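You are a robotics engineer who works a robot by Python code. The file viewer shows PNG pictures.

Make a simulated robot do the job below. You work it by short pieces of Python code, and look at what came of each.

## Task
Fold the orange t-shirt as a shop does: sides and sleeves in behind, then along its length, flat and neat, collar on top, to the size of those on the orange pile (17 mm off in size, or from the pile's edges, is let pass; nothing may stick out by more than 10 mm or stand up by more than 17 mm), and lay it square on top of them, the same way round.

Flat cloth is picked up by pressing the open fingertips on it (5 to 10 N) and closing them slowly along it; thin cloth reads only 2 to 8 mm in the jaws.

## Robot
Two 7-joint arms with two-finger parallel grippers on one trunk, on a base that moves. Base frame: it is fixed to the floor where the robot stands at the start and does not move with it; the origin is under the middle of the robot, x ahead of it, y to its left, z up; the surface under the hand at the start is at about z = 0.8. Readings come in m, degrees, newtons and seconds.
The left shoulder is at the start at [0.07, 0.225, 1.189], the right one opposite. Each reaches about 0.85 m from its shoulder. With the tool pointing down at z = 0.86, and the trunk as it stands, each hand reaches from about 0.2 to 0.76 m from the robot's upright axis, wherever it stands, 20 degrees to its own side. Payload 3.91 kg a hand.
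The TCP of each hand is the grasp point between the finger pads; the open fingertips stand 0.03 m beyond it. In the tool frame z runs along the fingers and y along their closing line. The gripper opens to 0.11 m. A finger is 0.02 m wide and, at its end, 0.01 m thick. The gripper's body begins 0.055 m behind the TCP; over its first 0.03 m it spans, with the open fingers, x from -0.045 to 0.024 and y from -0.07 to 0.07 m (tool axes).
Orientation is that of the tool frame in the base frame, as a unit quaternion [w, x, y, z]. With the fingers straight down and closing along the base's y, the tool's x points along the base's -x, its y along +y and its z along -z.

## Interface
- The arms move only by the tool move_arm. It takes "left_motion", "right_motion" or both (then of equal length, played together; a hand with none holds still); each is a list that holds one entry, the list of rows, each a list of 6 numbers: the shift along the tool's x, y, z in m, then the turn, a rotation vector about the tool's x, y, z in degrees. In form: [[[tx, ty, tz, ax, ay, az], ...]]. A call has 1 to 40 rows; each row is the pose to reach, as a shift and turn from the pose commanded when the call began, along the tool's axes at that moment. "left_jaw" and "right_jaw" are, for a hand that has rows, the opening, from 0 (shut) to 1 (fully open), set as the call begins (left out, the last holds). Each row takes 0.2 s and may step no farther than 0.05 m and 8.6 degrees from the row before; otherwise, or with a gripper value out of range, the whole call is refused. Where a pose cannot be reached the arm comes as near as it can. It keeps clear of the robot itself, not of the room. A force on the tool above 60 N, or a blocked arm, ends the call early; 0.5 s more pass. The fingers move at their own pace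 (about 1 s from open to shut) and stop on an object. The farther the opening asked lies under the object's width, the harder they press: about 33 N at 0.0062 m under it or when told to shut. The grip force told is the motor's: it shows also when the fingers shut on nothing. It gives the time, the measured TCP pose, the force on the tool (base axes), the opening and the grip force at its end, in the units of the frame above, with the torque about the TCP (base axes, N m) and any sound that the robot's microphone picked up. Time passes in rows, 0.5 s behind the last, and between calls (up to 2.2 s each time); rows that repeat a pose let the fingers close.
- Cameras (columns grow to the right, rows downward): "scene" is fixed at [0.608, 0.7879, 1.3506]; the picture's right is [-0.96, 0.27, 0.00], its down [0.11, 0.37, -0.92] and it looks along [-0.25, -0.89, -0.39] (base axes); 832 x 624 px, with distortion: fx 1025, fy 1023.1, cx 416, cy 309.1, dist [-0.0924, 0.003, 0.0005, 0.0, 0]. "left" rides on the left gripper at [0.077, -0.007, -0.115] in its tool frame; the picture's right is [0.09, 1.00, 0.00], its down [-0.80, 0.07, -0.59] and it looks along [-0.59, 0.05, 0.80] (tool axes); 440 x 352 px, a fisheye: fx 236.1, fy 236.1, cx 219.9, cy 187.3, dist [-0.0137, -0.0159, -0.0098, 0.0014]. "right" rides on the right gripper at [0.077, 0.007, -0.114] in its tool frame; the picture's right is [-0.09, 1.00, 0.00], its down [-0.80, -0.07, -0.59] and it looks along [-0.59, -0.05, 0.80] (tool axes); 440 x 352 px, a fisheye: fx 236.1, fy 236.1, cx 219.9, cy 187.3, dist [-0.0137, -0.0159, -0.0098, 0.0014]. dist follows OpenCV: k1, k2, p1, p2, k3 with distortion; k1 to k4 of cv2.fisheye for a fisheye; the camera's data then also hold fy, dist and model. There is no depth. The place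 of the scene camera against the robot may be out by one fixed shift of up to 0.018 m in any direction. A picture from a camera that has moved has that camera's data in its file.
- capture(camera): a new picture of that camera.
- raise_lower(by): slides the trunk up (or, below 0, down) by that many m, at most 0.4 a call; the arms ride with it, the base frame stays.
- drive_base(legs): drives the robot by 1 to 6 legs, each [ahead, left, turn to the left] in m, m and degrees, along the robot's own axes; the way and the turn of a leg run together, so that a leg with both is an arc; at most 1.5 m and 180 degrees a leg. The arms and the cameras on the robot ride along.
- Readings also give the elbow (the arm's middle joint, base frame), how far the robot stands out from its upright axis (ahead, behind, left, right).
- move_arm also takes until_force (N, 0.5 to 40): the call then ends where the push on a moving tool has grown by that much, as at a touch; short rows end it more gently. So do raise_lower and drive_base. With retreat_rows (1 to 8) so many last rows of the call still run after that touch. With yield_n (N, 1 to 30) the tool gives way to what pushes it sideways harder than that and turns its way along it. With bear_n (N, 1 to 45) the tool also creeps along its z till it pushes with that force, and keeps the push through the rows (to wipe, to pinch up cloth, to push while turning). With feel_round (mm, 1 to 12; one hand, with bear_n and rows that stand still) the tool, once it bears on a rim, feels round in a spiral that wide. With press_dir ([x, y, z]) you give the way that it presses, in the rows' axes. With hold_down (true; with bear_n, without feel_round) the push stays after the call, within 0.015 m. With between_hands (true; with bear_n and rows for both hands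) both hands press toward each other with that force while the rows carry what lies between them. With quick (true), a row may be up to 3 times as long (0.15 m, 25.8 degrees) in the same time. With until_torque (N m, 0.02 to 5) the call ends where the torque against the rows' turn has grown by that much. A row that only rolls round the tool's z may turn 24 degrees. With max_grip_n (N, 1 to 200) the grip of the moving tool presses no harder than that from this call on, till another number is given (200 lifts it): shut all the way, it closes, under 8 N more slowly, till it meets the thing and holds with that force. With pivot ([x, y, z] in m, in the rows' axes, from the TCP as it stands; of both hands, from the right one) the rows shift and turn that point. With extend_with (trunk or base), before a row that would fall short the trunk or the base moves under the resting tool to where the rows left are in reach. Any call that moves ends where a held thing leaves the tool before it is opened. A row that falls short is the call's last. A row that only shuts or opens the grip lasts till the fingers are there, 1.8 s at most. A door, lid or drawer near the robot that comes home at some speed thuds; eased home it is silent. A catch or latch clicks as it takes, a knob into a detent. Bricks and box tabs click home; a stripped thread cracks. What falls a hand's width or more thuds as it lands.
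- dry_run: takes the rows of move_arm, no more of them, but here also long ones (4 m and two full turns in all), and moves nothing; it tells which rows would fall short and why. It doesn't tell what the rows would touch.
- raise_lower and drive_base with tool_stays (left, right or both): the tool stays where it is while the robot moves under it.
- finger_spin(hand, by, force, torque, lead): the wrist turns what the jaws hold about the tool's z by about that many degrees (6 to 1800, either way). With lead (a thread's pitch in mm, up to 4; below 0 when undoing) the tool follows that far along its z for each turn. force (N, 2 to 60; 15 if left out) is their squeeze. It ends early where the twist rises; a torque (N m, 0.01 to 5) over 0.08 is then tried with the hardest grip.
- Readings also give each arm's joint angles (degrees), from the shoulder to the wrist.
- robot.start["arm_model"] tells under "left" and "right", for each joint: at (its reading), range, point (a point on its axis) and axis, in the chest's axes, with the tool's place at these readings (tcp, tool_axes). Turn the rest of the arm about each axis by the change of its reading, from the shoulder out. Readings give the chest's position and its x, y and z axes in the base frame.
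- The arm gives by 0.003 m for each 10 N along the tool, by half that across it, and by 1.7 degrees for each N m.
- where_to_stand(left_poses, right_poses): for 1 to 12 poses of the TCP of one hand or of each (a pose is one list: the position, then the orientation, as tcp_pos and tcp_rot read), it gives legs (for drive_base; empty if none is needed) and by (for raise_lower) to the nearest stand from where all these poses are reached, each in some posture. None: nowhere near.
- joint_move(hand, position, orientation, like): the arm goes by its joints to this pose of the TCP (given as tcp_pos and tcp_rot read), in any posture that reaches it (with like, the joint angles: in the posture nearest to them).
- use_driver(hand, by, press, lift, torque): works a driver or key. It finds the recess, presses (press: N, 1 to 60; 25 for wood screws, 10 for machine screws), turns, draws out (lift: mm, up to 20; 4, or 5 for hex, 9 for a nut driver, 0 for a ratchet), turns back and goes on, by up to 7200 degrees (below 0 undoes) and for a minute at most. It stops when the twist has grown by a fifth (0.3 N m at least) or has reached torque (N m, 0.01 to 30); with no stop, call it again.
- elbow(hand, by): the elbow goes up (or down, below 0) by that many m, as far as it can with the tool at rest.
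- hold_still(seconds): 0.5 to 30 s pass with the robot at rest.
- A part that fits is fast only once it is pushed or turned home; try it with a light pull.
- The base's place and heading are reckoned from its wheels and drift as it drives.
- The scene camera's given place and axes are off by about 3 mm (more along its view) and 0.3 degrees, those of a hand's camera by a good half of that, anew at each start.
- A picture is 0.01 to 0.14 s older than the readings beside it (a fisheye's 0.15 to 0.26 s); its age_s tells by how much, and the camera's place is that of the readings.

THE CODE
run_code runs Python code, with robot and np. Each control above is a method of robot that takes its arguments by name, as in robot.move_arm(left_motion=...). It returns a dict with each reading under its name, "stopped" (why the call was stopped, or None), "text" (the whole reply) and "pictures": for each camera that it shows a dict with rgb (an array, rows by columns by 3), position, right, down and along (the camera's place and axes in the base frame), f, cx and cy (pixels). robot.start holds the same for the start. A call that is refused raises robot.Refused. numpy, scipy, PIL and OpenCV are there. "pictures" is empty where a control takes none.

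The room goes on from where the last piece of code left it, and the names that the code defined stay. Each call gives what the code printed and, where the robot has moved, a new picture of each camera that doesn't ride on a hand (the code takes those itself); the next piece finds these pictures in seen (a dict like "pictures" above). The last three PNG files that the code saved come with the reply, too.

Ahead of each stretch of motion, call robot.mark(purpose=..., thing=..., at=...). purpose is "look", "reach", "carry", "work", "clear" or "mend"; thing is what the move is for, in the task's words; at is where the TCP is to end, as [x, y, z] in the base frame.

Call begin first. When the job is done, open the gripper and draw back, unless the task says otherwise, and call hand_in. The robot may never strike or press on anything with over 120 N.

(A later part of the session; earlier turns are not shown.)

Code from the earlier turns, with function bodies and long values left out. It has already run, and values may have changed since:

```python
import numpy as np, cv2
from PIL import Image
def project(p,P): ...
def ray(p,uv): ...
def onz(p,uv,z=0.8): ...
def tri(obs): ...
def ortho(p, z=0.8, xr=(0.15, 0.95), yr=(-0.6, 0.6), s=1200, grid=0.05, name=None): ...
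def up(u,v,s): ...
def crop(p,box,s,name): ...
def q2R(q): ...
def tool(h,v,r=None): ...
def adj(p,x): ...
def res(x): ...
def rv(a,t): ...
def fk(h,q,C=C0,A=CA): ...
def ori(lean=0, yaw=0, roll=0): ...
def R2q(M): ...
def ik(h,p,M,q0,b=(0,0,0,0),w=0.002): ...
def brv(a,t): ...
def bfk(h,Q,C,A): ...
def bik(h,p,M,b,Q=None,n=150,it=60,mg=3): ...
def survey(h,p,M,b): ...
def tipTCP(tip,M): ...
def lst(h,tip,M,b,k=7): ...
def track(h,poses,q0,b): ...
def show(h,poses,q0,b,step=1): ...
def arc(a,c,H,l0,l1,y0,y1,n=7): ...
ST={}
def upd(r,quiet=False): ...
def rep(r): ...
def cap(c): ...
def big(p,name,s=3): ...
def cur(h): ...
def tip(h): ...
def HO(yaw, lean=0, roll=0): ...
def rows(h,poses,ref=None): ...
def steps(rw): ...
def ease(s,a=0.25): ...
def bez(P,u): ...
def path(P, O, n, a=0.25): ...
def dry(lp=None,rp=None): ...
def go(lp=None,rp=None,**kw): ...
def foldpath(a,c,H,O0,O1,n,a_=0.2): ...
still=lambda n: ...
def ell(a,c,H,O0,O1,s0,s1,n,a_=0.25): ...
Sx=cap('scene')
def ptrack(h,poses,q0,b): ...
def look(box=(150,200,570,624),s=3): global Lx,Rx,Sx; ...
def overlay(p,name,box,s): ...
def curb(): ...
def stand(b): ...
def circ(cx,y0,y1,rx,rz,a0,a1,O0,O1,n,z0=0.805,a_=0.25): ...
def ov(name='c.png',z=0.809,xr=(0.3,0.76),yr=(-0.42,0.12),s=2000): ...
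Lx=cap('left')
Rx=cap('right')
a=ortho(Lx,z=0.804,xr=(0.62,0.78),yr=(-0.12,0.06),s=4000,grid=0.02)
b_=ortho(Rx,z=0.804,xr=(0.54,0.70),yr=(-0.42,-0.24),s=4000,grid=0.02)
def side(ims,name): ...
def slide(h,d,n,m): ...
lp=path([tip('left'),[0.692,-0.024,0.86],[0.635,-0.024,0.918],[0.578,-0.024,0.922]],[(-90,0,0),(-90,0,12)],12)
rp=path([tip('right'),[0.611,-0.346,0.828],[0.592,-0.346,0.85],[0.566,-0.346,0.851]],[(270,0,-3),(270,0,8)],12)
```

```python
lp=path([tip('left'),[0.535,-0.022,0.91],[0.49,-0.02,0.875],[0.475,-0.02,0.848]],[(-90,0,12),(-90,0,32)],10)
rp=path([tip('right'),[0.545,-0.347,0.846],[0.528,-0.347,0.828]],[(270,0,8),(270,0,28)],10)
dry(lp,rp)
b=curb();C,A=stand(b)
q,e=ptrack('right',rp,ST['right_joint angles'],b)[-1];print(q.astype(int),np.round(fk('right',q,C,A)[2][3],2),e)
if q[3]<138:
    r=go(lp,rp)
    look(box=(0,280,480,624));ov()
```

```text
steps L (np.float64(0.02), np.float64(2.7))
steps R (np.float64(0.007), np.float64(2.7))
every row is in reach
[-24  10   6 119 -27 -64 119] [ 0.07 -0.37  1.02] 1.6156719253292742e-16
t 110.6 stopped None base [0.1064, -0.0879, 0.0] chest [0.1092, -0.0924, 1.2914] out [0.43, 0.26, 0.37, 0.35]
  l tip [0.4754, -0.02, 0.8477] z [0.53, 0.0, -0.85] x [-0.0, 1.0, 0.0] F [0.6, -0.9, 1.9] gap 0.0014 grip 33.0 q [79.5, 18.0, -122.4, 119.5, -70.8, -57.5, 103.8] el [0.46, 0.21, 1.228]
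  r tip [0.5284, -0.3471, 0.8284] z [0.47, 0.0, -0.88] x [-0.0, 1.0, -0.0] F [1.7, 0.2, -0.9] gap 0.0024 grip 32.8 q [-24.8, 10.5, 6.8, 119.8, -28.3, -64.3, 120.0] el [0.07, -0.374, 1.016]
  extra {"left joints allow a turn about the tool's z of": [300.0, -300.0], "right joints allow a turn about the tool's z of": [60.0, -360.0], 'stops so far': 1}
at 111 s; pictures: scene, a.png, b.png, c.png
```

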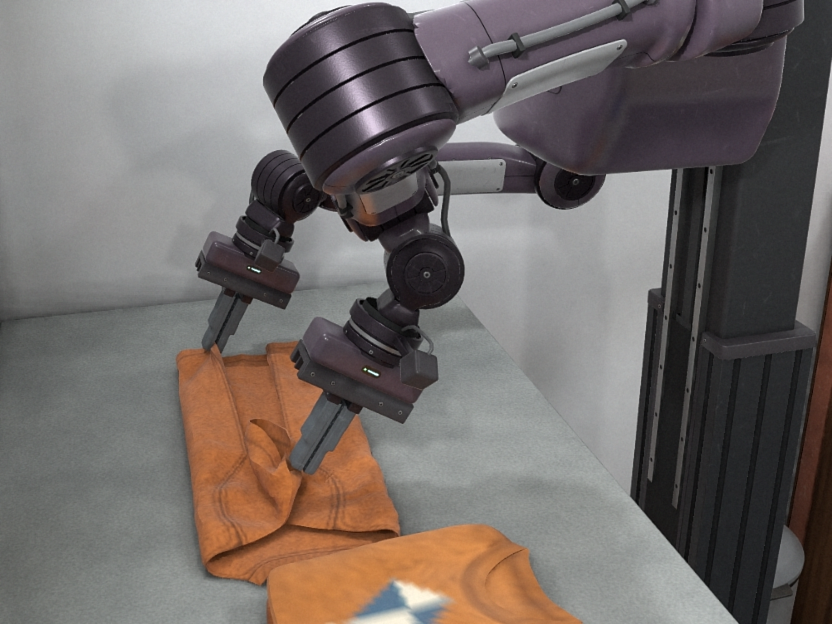

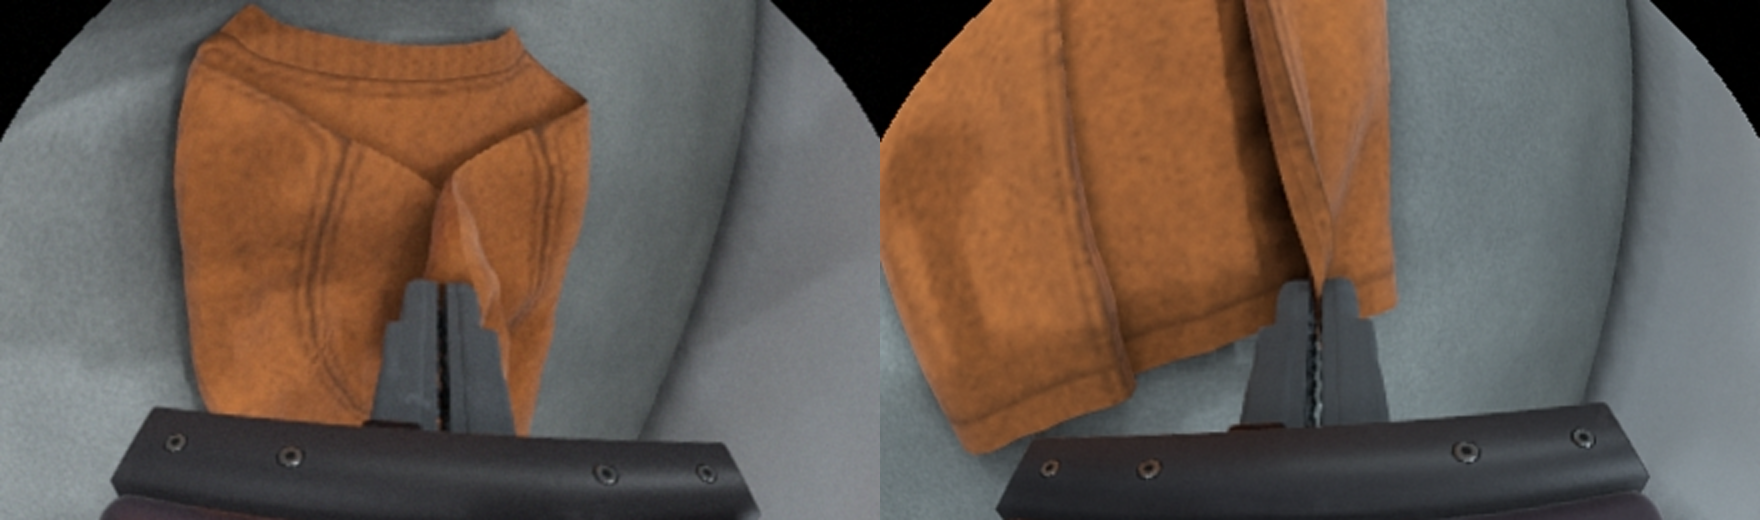

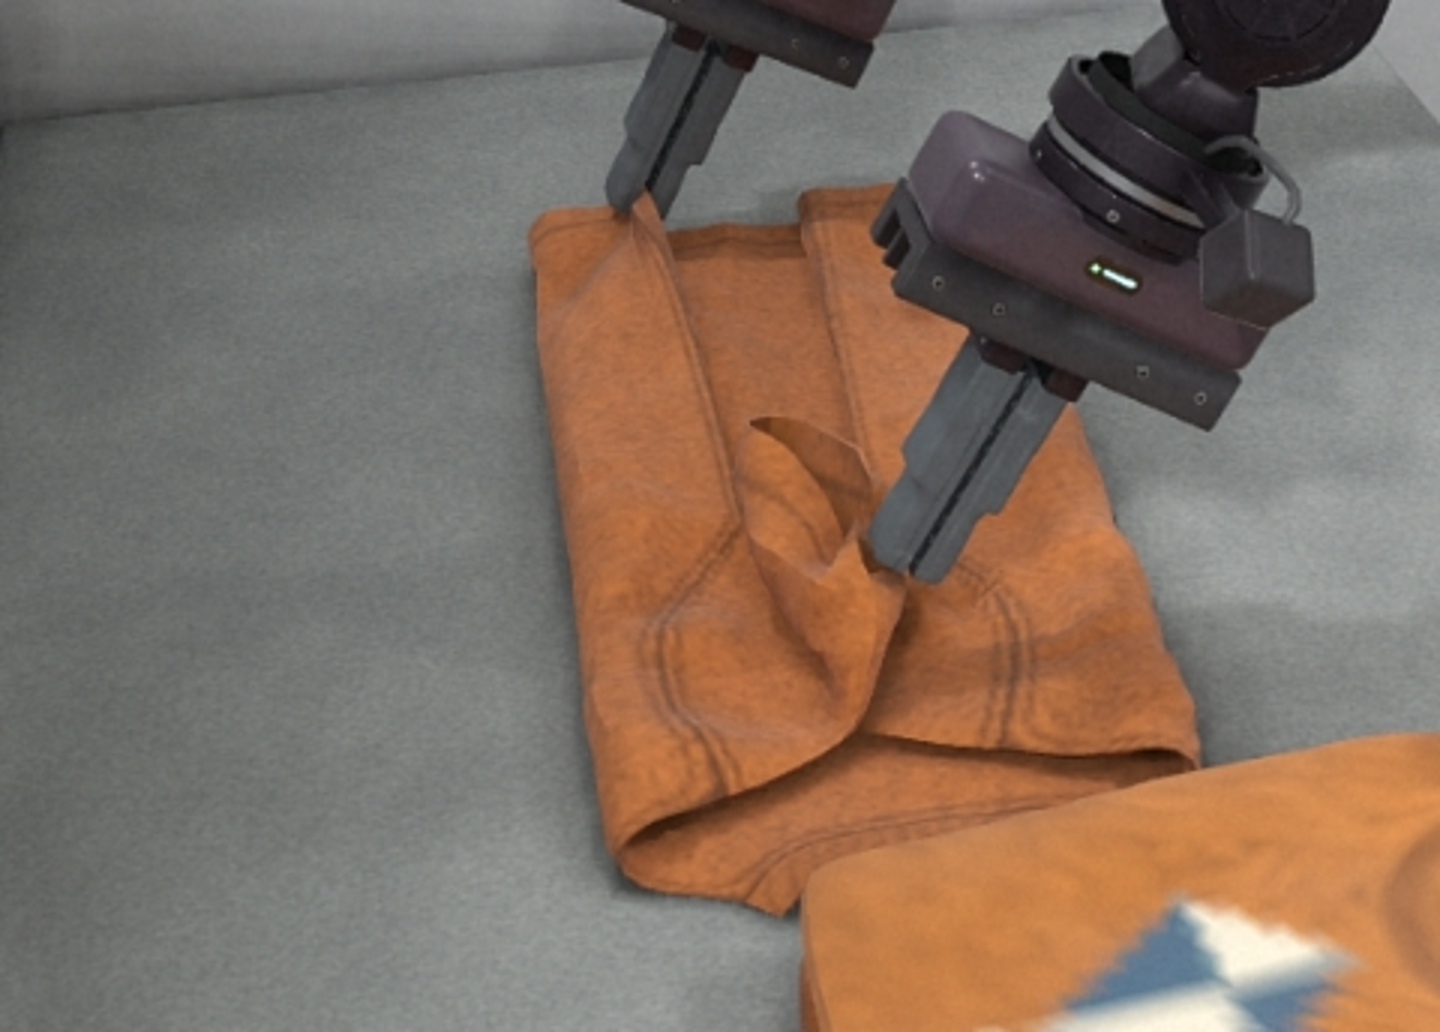

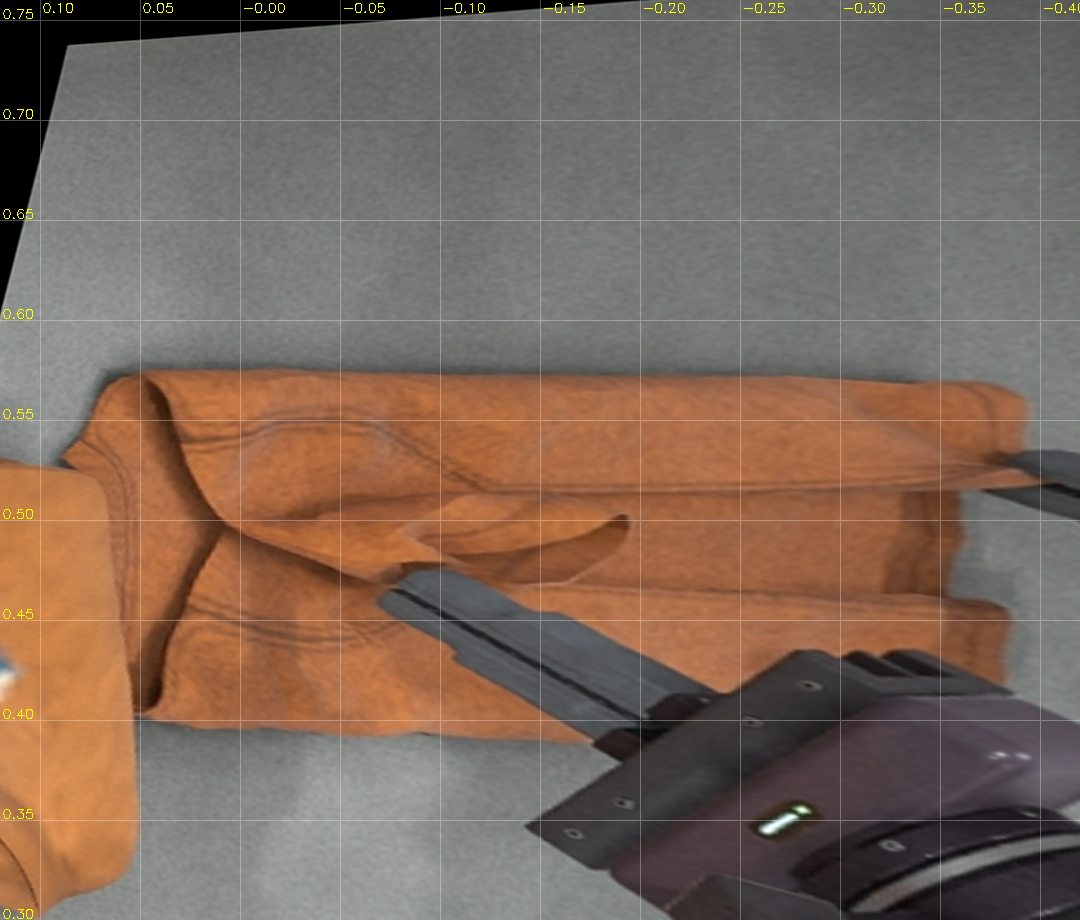

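```python
lp=path([tip('left'),[0.455,-0.022,0.843],[0.438,-0.024,0.829]],[(-90,0,32),(-90,0,38)],7)
rp=path([tip('right'),[0.515,-0.347,0.8195]],[(270,0,28),(270,0,32)],7)
dry(lp,rp)
r=go(lp,rp)
look(box=(0,280,480,624));ov()
```

```text
steps L (np.float64(0.009), np.float64(1.1))
steps R (np.float64(0.003), np.float64(0.8))
every row is in reach
t 112.5 stopped None base [0.1064, -0.0879, 0.0] chest [0.1088, -0.0927, 1.2913] out [0.44, 0.26, 0.29, 0.37]
  l tip [0.4382, -0.0237, 0.8295] z [0.61, -0.0, -0.79] x [0.0, 1.0, 0.0] F [-0.3, 0.0, 1.1] gap 0.0014 grip 32.3 q [78.4, -1.2, -134.9, 117.3, -84.3, -61.8, 136.5] el [0.467, 0.113, 1.217]
  r tip [0.5147, -0.3472, 0.8195] z [0.53, 0.0, -0.85] x [-0.0, 1.0, -0.0] F [3.5, -0.7, -0.4] gap 0.0024 grip 34.0 q [-31.3, 16.0, 2.5, 121.3, -16.8, -55.9, 117.3] el [0.043, -0.4, 1.035]
  extra {"left joints allow a turn about the tool's z of": [320.0, -40.0], "right joints allow a turn about the tool's z of": [50.0, -360.0], 'stops so far': 1}
at 113 s; pictures: scene, a.png, b.png, c.png
```

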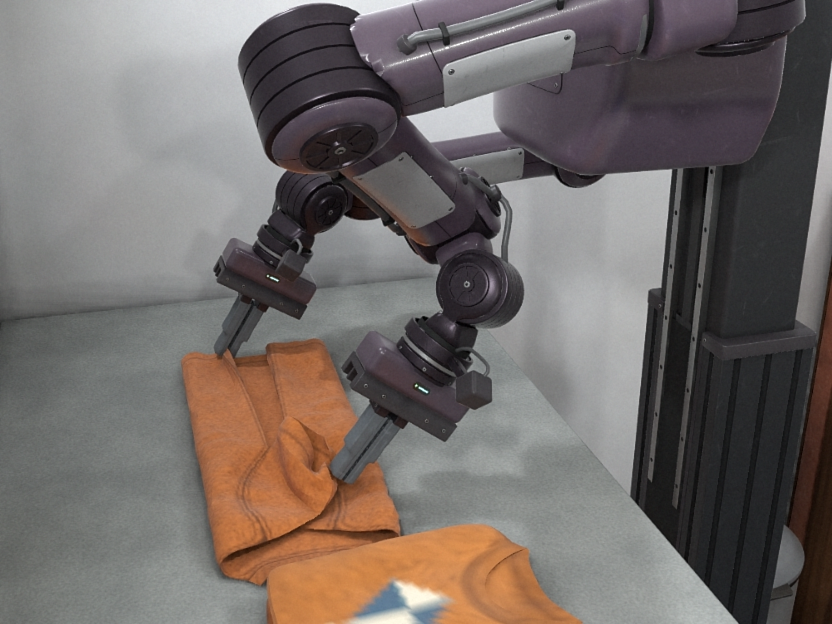

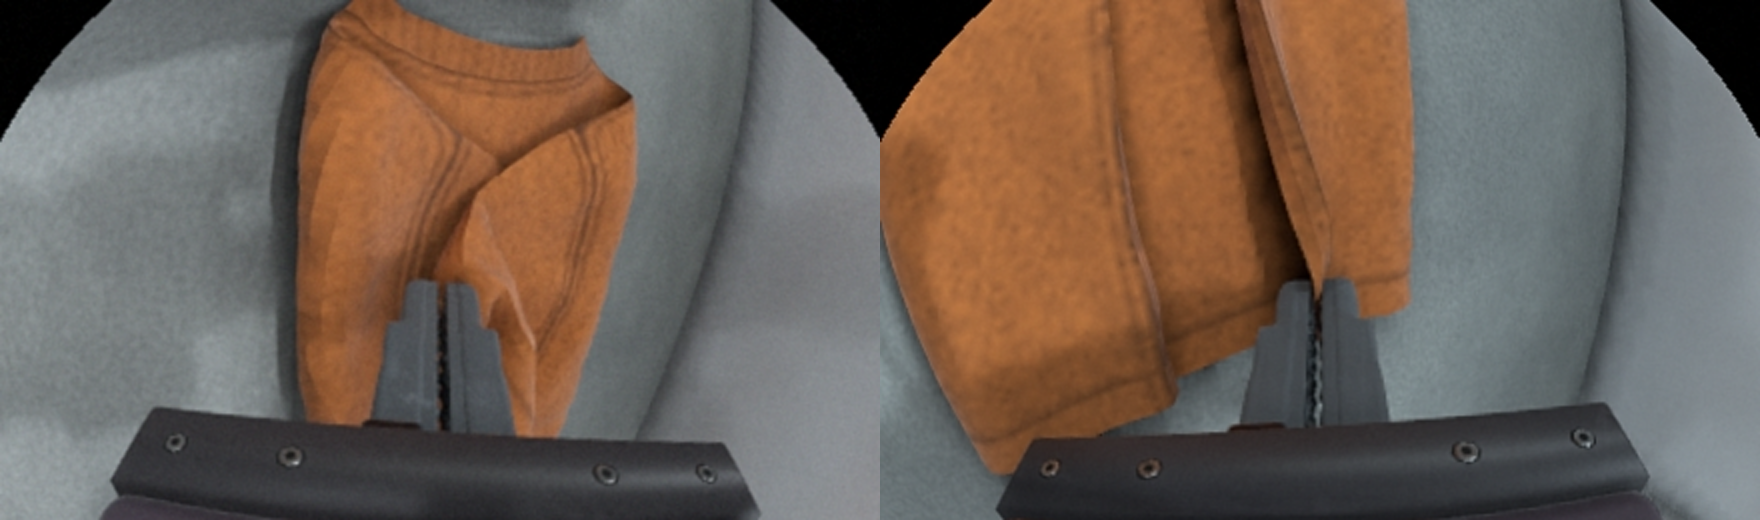

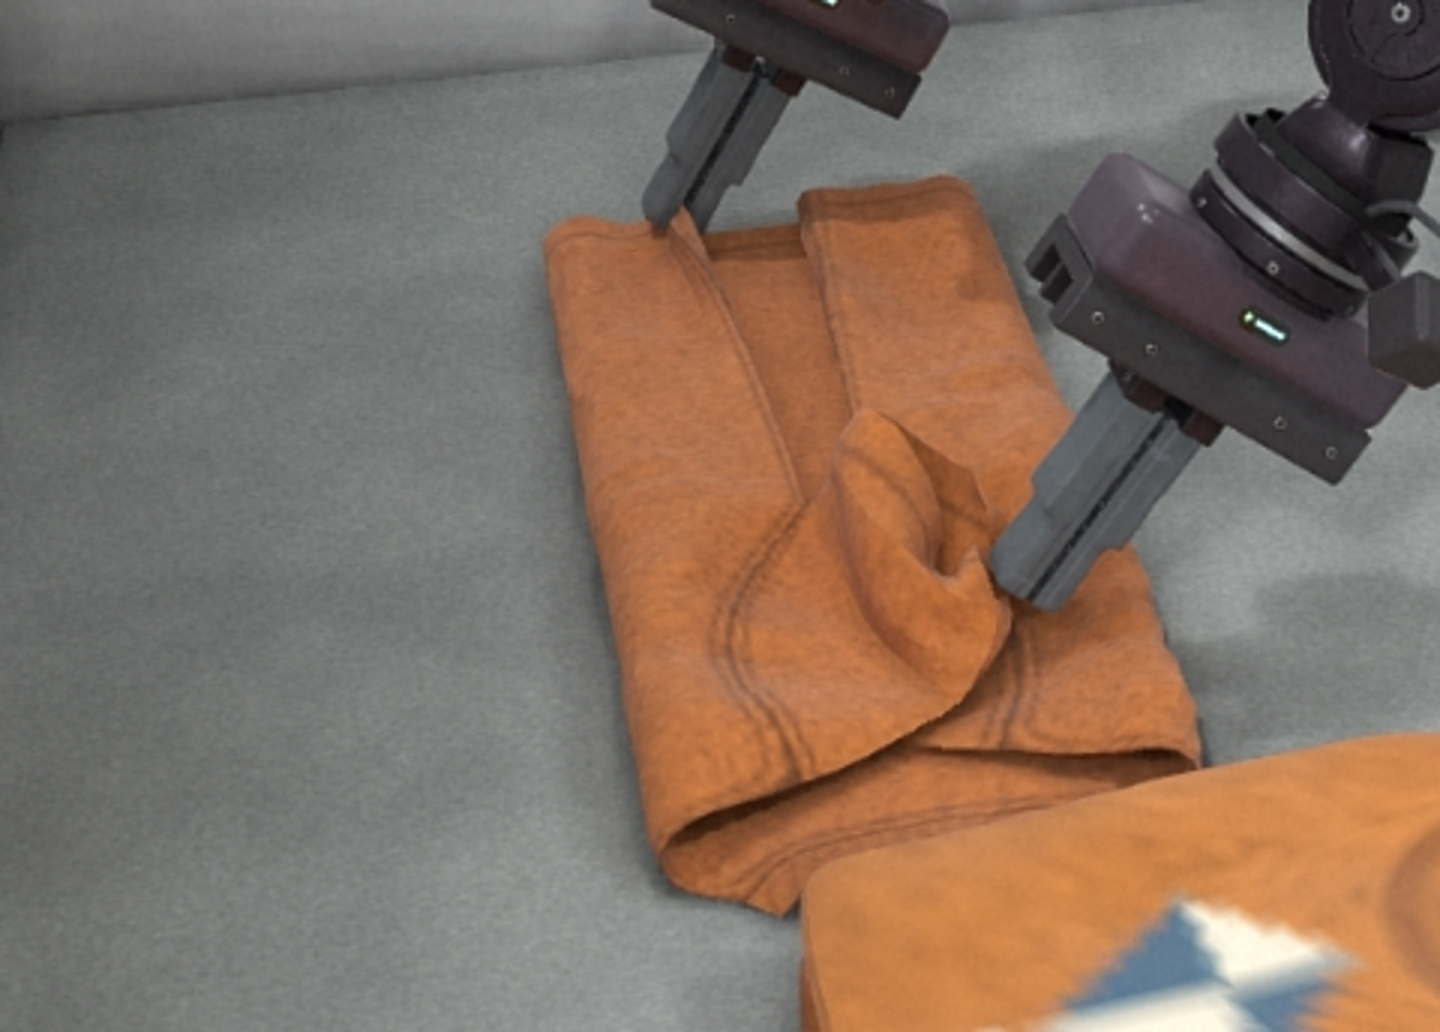

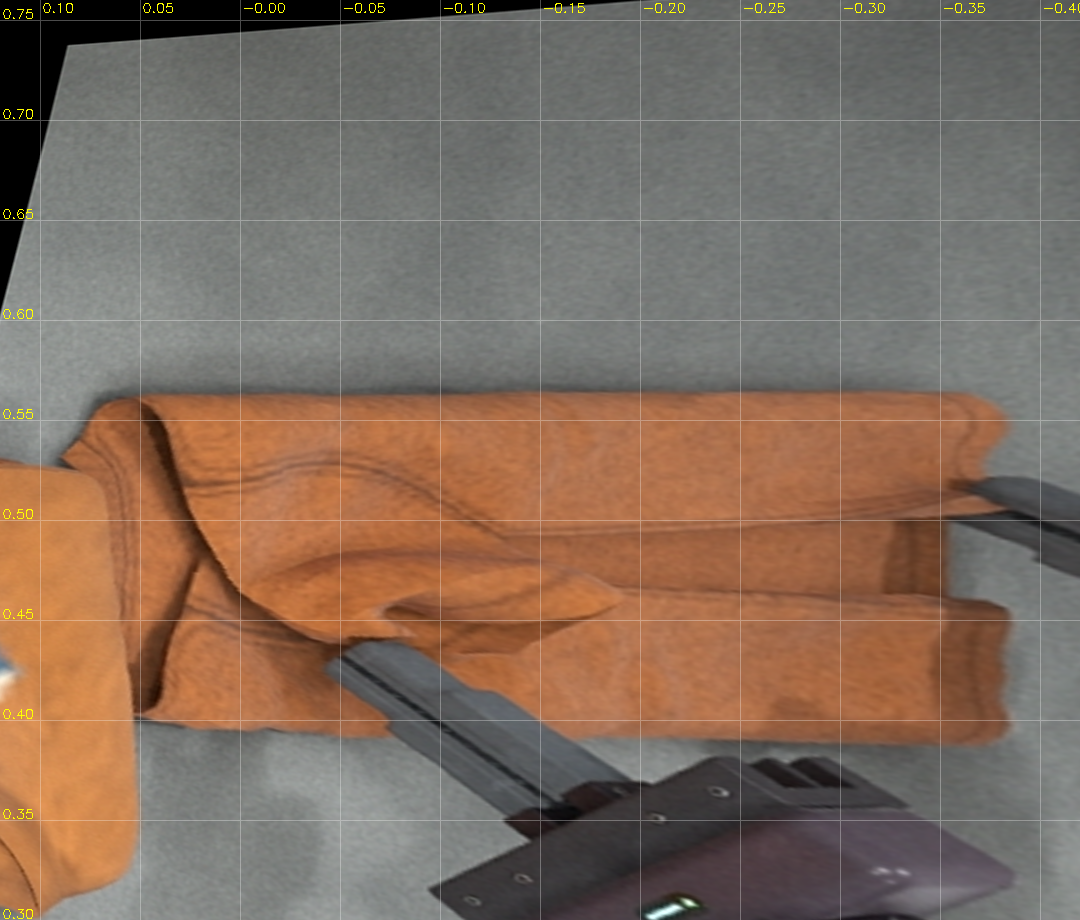

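```python
lp=path([tip('left'),[0.452,-0.024,0.828]],[(-90,0,38),(-90,0,36)],3)
go(lp)
robot.mark(purpose='clear',thing='far sleeve and hem of the orange t-shirt',at=[0.40,-0.03,0.91])
tl=tip('left');tr_=tip('right')
lp=[(tl,HO(-90,0,36))]*2+path([tl,[0.43,-0.026,0.829],[0.405,-0.028,0.826]],[(-90,0,36),(-90,0,12)],6)+path([[0.405,-0.028,0.826],[0.40,-0.028,0.86],[0.42,0.0,0.90]],[(-90,0,12),(-90,0,0)],5)
rp=[(tr_,HO(270,0,32))]*2+path([tr_,[0.50,-0.347,0.819],[0.478,-0.347,0.817]],[(270,0,32),(270,0,6)],6)+path([[0.478,-0.347,0.817],[0.475,-0.347,0.85],[0.47,-0.35,0.88]],[(270,0,6),(270,0,5)],5)
dry(lp,rp)
r=go(lp,rp,left_jaw=0.2,right_jaw=0.18)
look(box=(0,280,480,624));ov()
```

```text
t 113.7 stopped None base [0.1064, -0.0879, 0.0] chest [0.1089, -0.093, 1.2913] out [0.44, 0.26, 0.3, 0.37]
  l tip [0.4511, -0.0249, 0.8278] z [0.59, -0.0, -0.81] x [0.0, 1.0, -0.01] F [-1.3, 0.9, 1.1] gap 0.0014 grip 32.6 q [82.2, 2.1, -134.8, 117.7, -73.3, -59.3, 125.1] el [0.471, 0.13, 1.237]
  r tip [0.5149, -0.3476, 0.8196] z [0.53, 0.0, -0.85] x [-0.0, 1.0, -0.0] F [3.4, -0.8, -0.1] gap 0.0024 grip 33.3 q [-31.3, 15.9, 2.6, 121.3, -16.9, -55.9, 117.3] el [0.043, -0.4, 1.035]
  extra {"left joints allow a turn about the tool's z of": [310.0, -290.0], 'stops so far': 1}
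steps L (np.float64(0.025), np.float64(5.3))
steps R (np.float64(0.017), np.float64(5.8))
every row is in reach
t 117.6 stopped None base [0.1064, -0.0879, 0.0] chest [0.1097, -0.0917, 1.2907] out [0.41, 0.26, 0.42, 0.3]
  l tip [0.4201, 0.0003, 0.9001] z [0.0, 0.0, -1.0] x [0.0, 1.0, 0.0] F [0.1, -0.6, -1.6] gap 0.0224 grip 0.1 q [97.0, 27.8, -118.7, 125.9, -65.6, -9.5, 94.5] el [0.449, 0.257, 1.315]
  r tip [0.4699, -0.3493, 0.8799] z [0.08, 0.0, -1.0] x [0.0, 1.0, 0.0] F [1.2, 1.3, -1.0] gap 0.0194 grip 0.1 q [-16.8, -6.5, 9.9, 127.1, -7.7, -104.7, 85.9] el [0.109, -0.286, 0.999]
  extra {"left joints allow a turn about the tool's z of": [280.0, -80.0], "right joints allow a turn about the tool's z of": [110.0, -30.0], 'stops so far': 1}
at 118 s; pictures: scene, a.png, b.png, c.png
```

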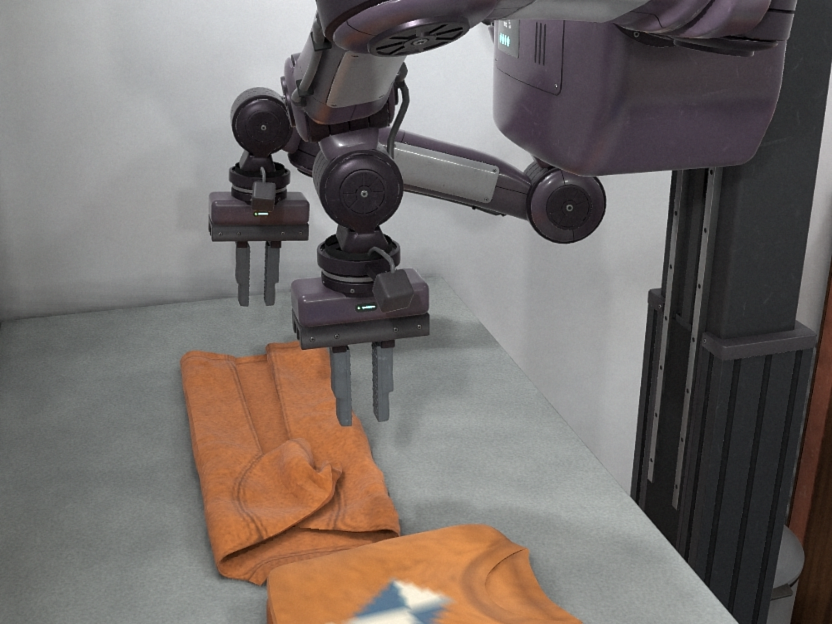

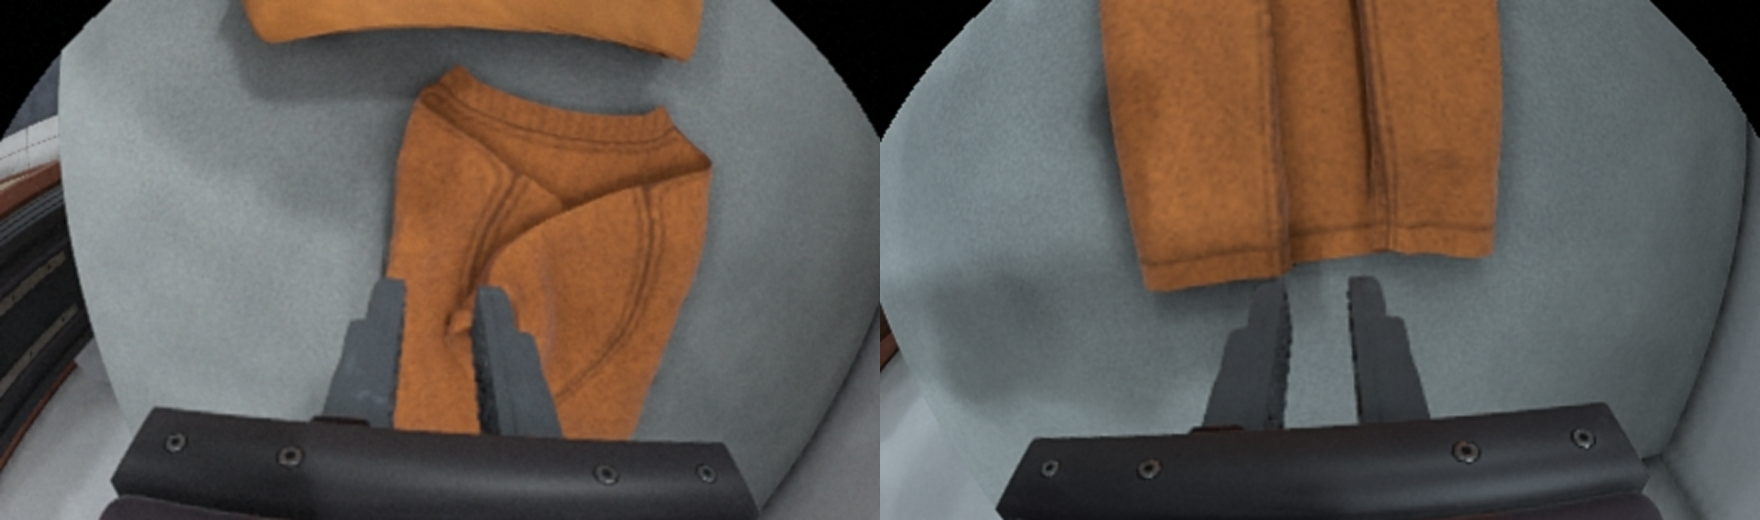

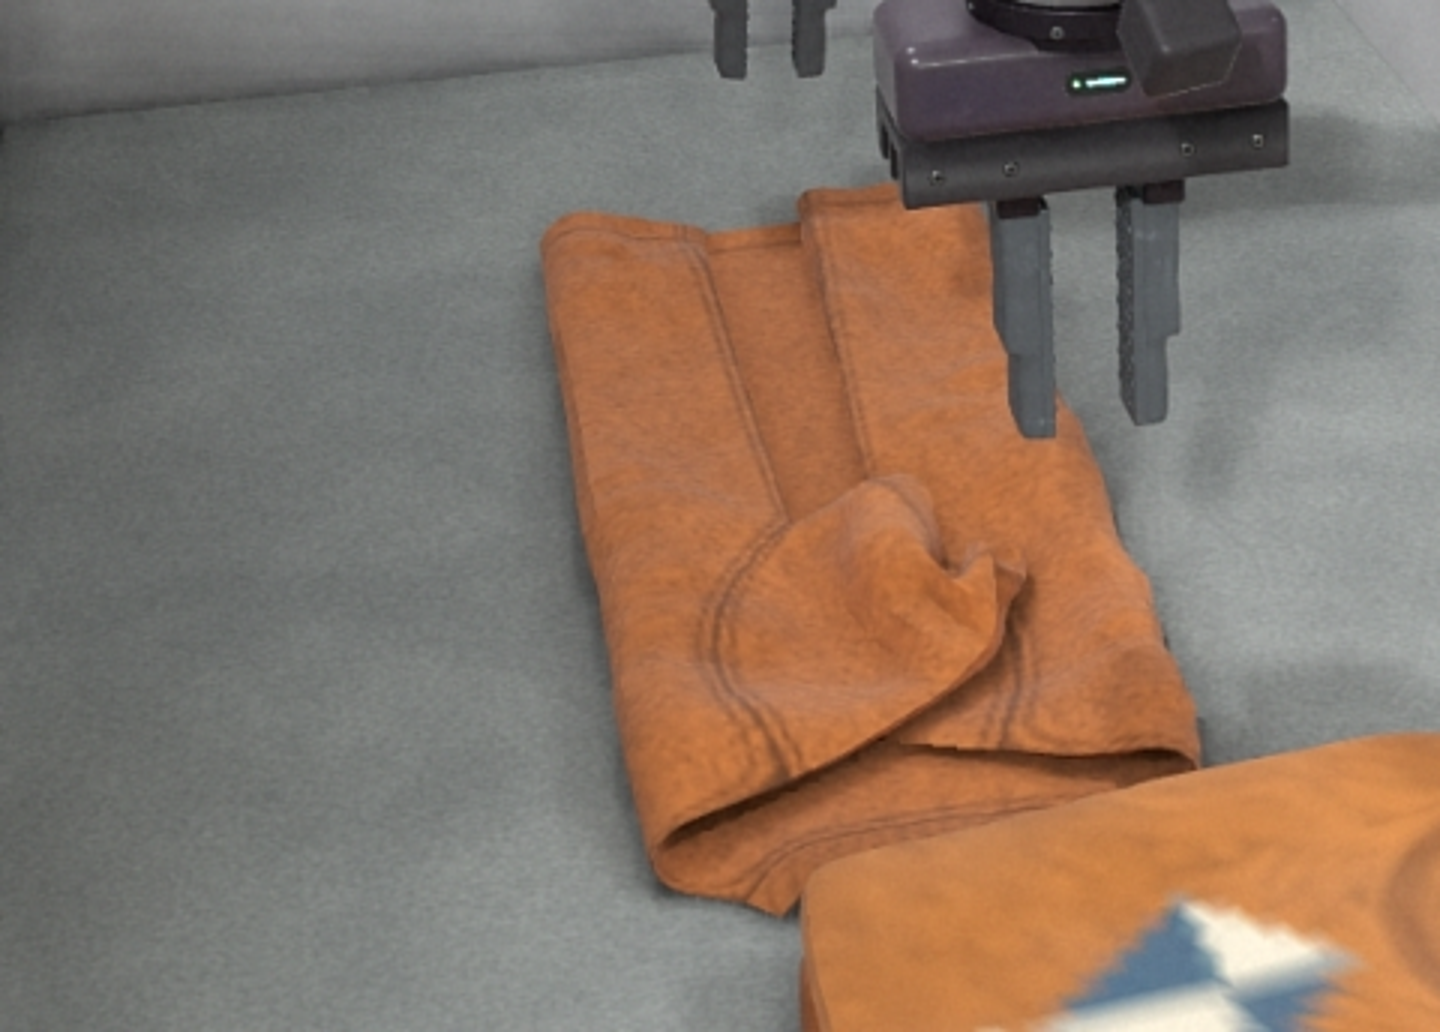

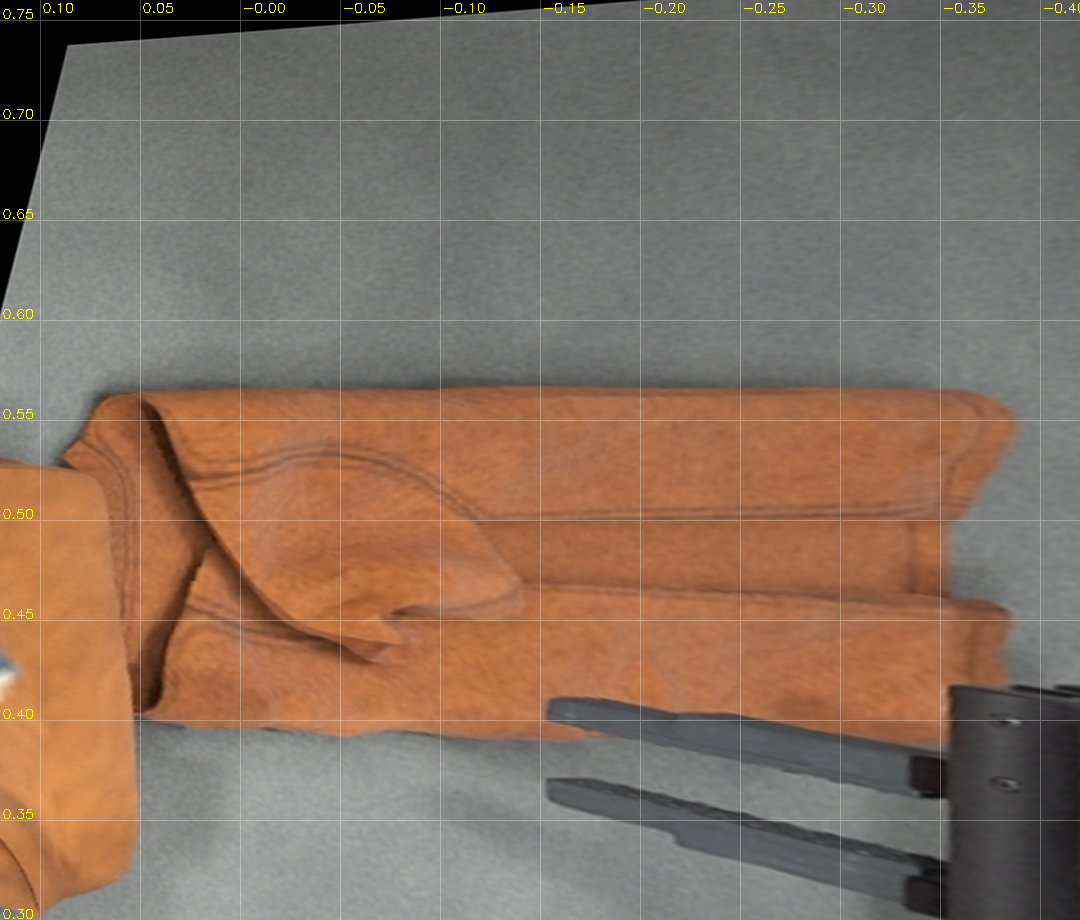

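```python
crop(Sx,(220,420,380,560),8,'a.png');crop(Lx,(190,70,350,225),7,'b.png')
print('tip',tri([(Lx,up(458,322,2)),(Sx,(1012/3,280+570/3))]))
print('far shoulder',tri([(Lx,up(711,163,2)),(Sx,(652/3,280+865/3))]))
print('seam',tri([(Lx,up(645,186,2)),(Sx,(792/3,280+778/3))]))
print('near seam',tri([(Lx,up(520,176,2)),(Sx,(1002/3,280+746/3))]))
```

```text
tip (array([ 0.43453686, -0.05312097,  0.81818923]), [0.0016, 0.0016])
far shoulder (array([0.56263864, 0.060292  , 0.8100759 ]), [0.0008, 0.0008])
seam (array([0.52037375, 0.03898018, 0.81768449]), [0.0, 0.0])
near seam (array([0.45640835, 0.03101   , 0.81141246]), [0.0008, 0.0008])
at 118 s; pictures: a.png, b.png
```

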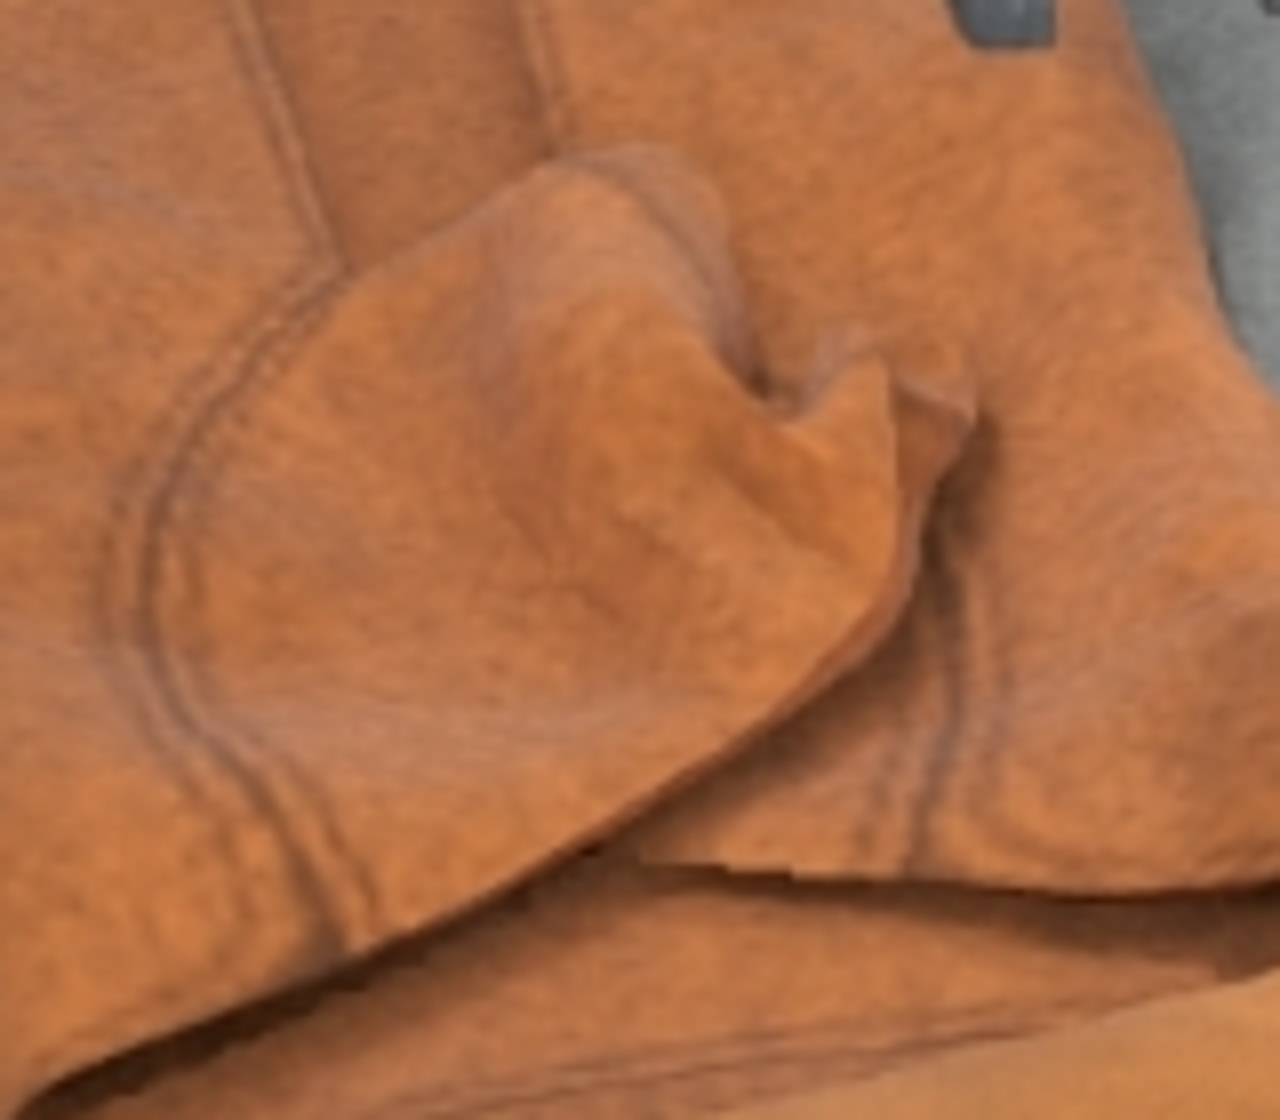

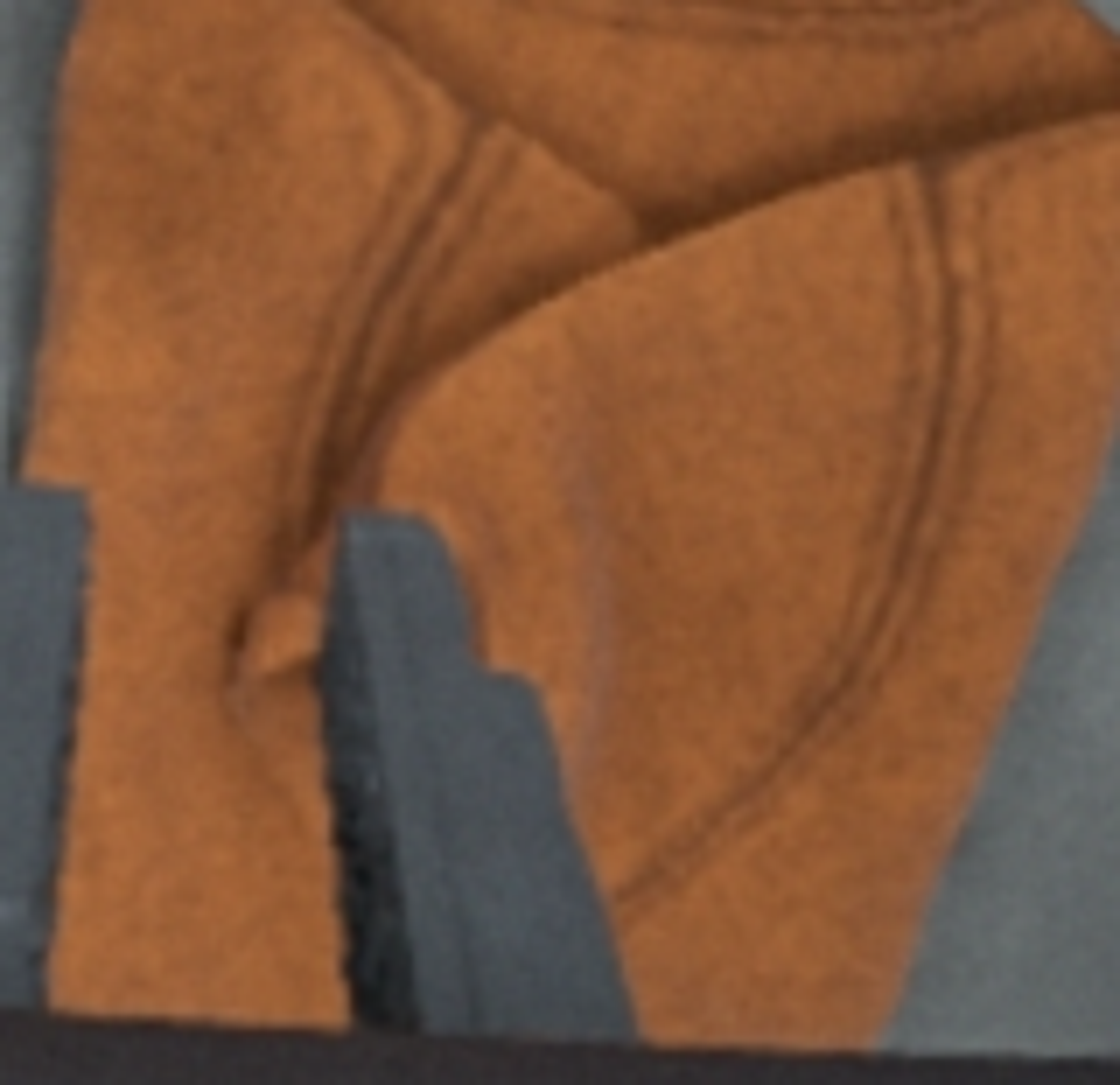

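```python
robot.mark(purpose='work',thing='smooth the far sleeve of the orange t-shirt',at=[0.47,-0.035,0.841])
lp=path([tip('left'),[0.50,-0.03,0.895],[0.51,-0.035,0.85],[0.51,-0.035,0.8105]],[(-90,0,0),(-90,0,0)],9)
go(lp)
t0=tip('left')
lp=[(t0+np.array([-0.036,0,0])*s,HO(-90)) for s in(0.15,0.4,0.68,0.92,1,1)]
go(lp,left_jaw=1.0)
look(box=(120,400,440,624),s=4)
big(Lx,'c.png')
```

```text
t 119.8 stopped None base [0.1064, -0.0879, 0.0] chest [0.1098, -0.0921, 1.2909] out [0.46, 0.26, 0.37, 0.3]
  l tip [0.5102, -0.0336, 0.8101] z [0.0, 0.0, -1.0] x [-0.0, 1.0, 0.0] F [-0.5, -0.9, 3.2] gap 0.0224 grip 0.1 q [86.2, 16.6, -122.1, 96.1, -57.4, -7.2, 78.6] el [0.467, 0.202, 1.261]
  r tip [0.4701, -0.3495, 0.8799] z [0.08, 0.01, -1.0] x [0.0, 1.0, 0.01] F [1.2, 1.3, -1.0] gap 0.0194 grip 0.1 q [-16.8, -6.4, 9.9, 127.0, -7.7, -104.6, 85.9] el [0.108, -0.287, 1.0]
  extra {"left joints allow a turn about the tool's z of": [260.0, -100.0], 'stops so far': 1}
t 121.3 stopped None base [0.1064, -0.0879, 0.0] chest [0.1096, -0.0921, 1.2922] out [0.44, 0.26, 0.37, 0.3]
  l tip [0.4744, -0.034, 0.8103] z [-0.0, -0.0, -1.0] x [-0.01, 1.0, -0.0] F [1.8, 0.4, 0.6] gap 0.1099 grip 0.0 q [85.7, 17.8, -122.7, 102.5, -57.1, -11.0, 83.0] el [0.465, 0.209, 1.26]
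  r tip [0.4701, -0.3496, 0.8799] z [0.08, 0.0, -1.0] x [0.0, 1.0, 0.0] F [1.0, 1.5, -0.3] gap 0.0194 grip 0.0 q [-16.8, -6.4, 9.9, 126.8, -7.8, -104.4, 85.9] el [0.108, -0.287, 1.001]
  extra {"left joints allow a turn about the tool's z of": [270.0, -100.0], 'stops so far': 1}
at 121 s; pictures: scene, a.png, b.png, c.png
```

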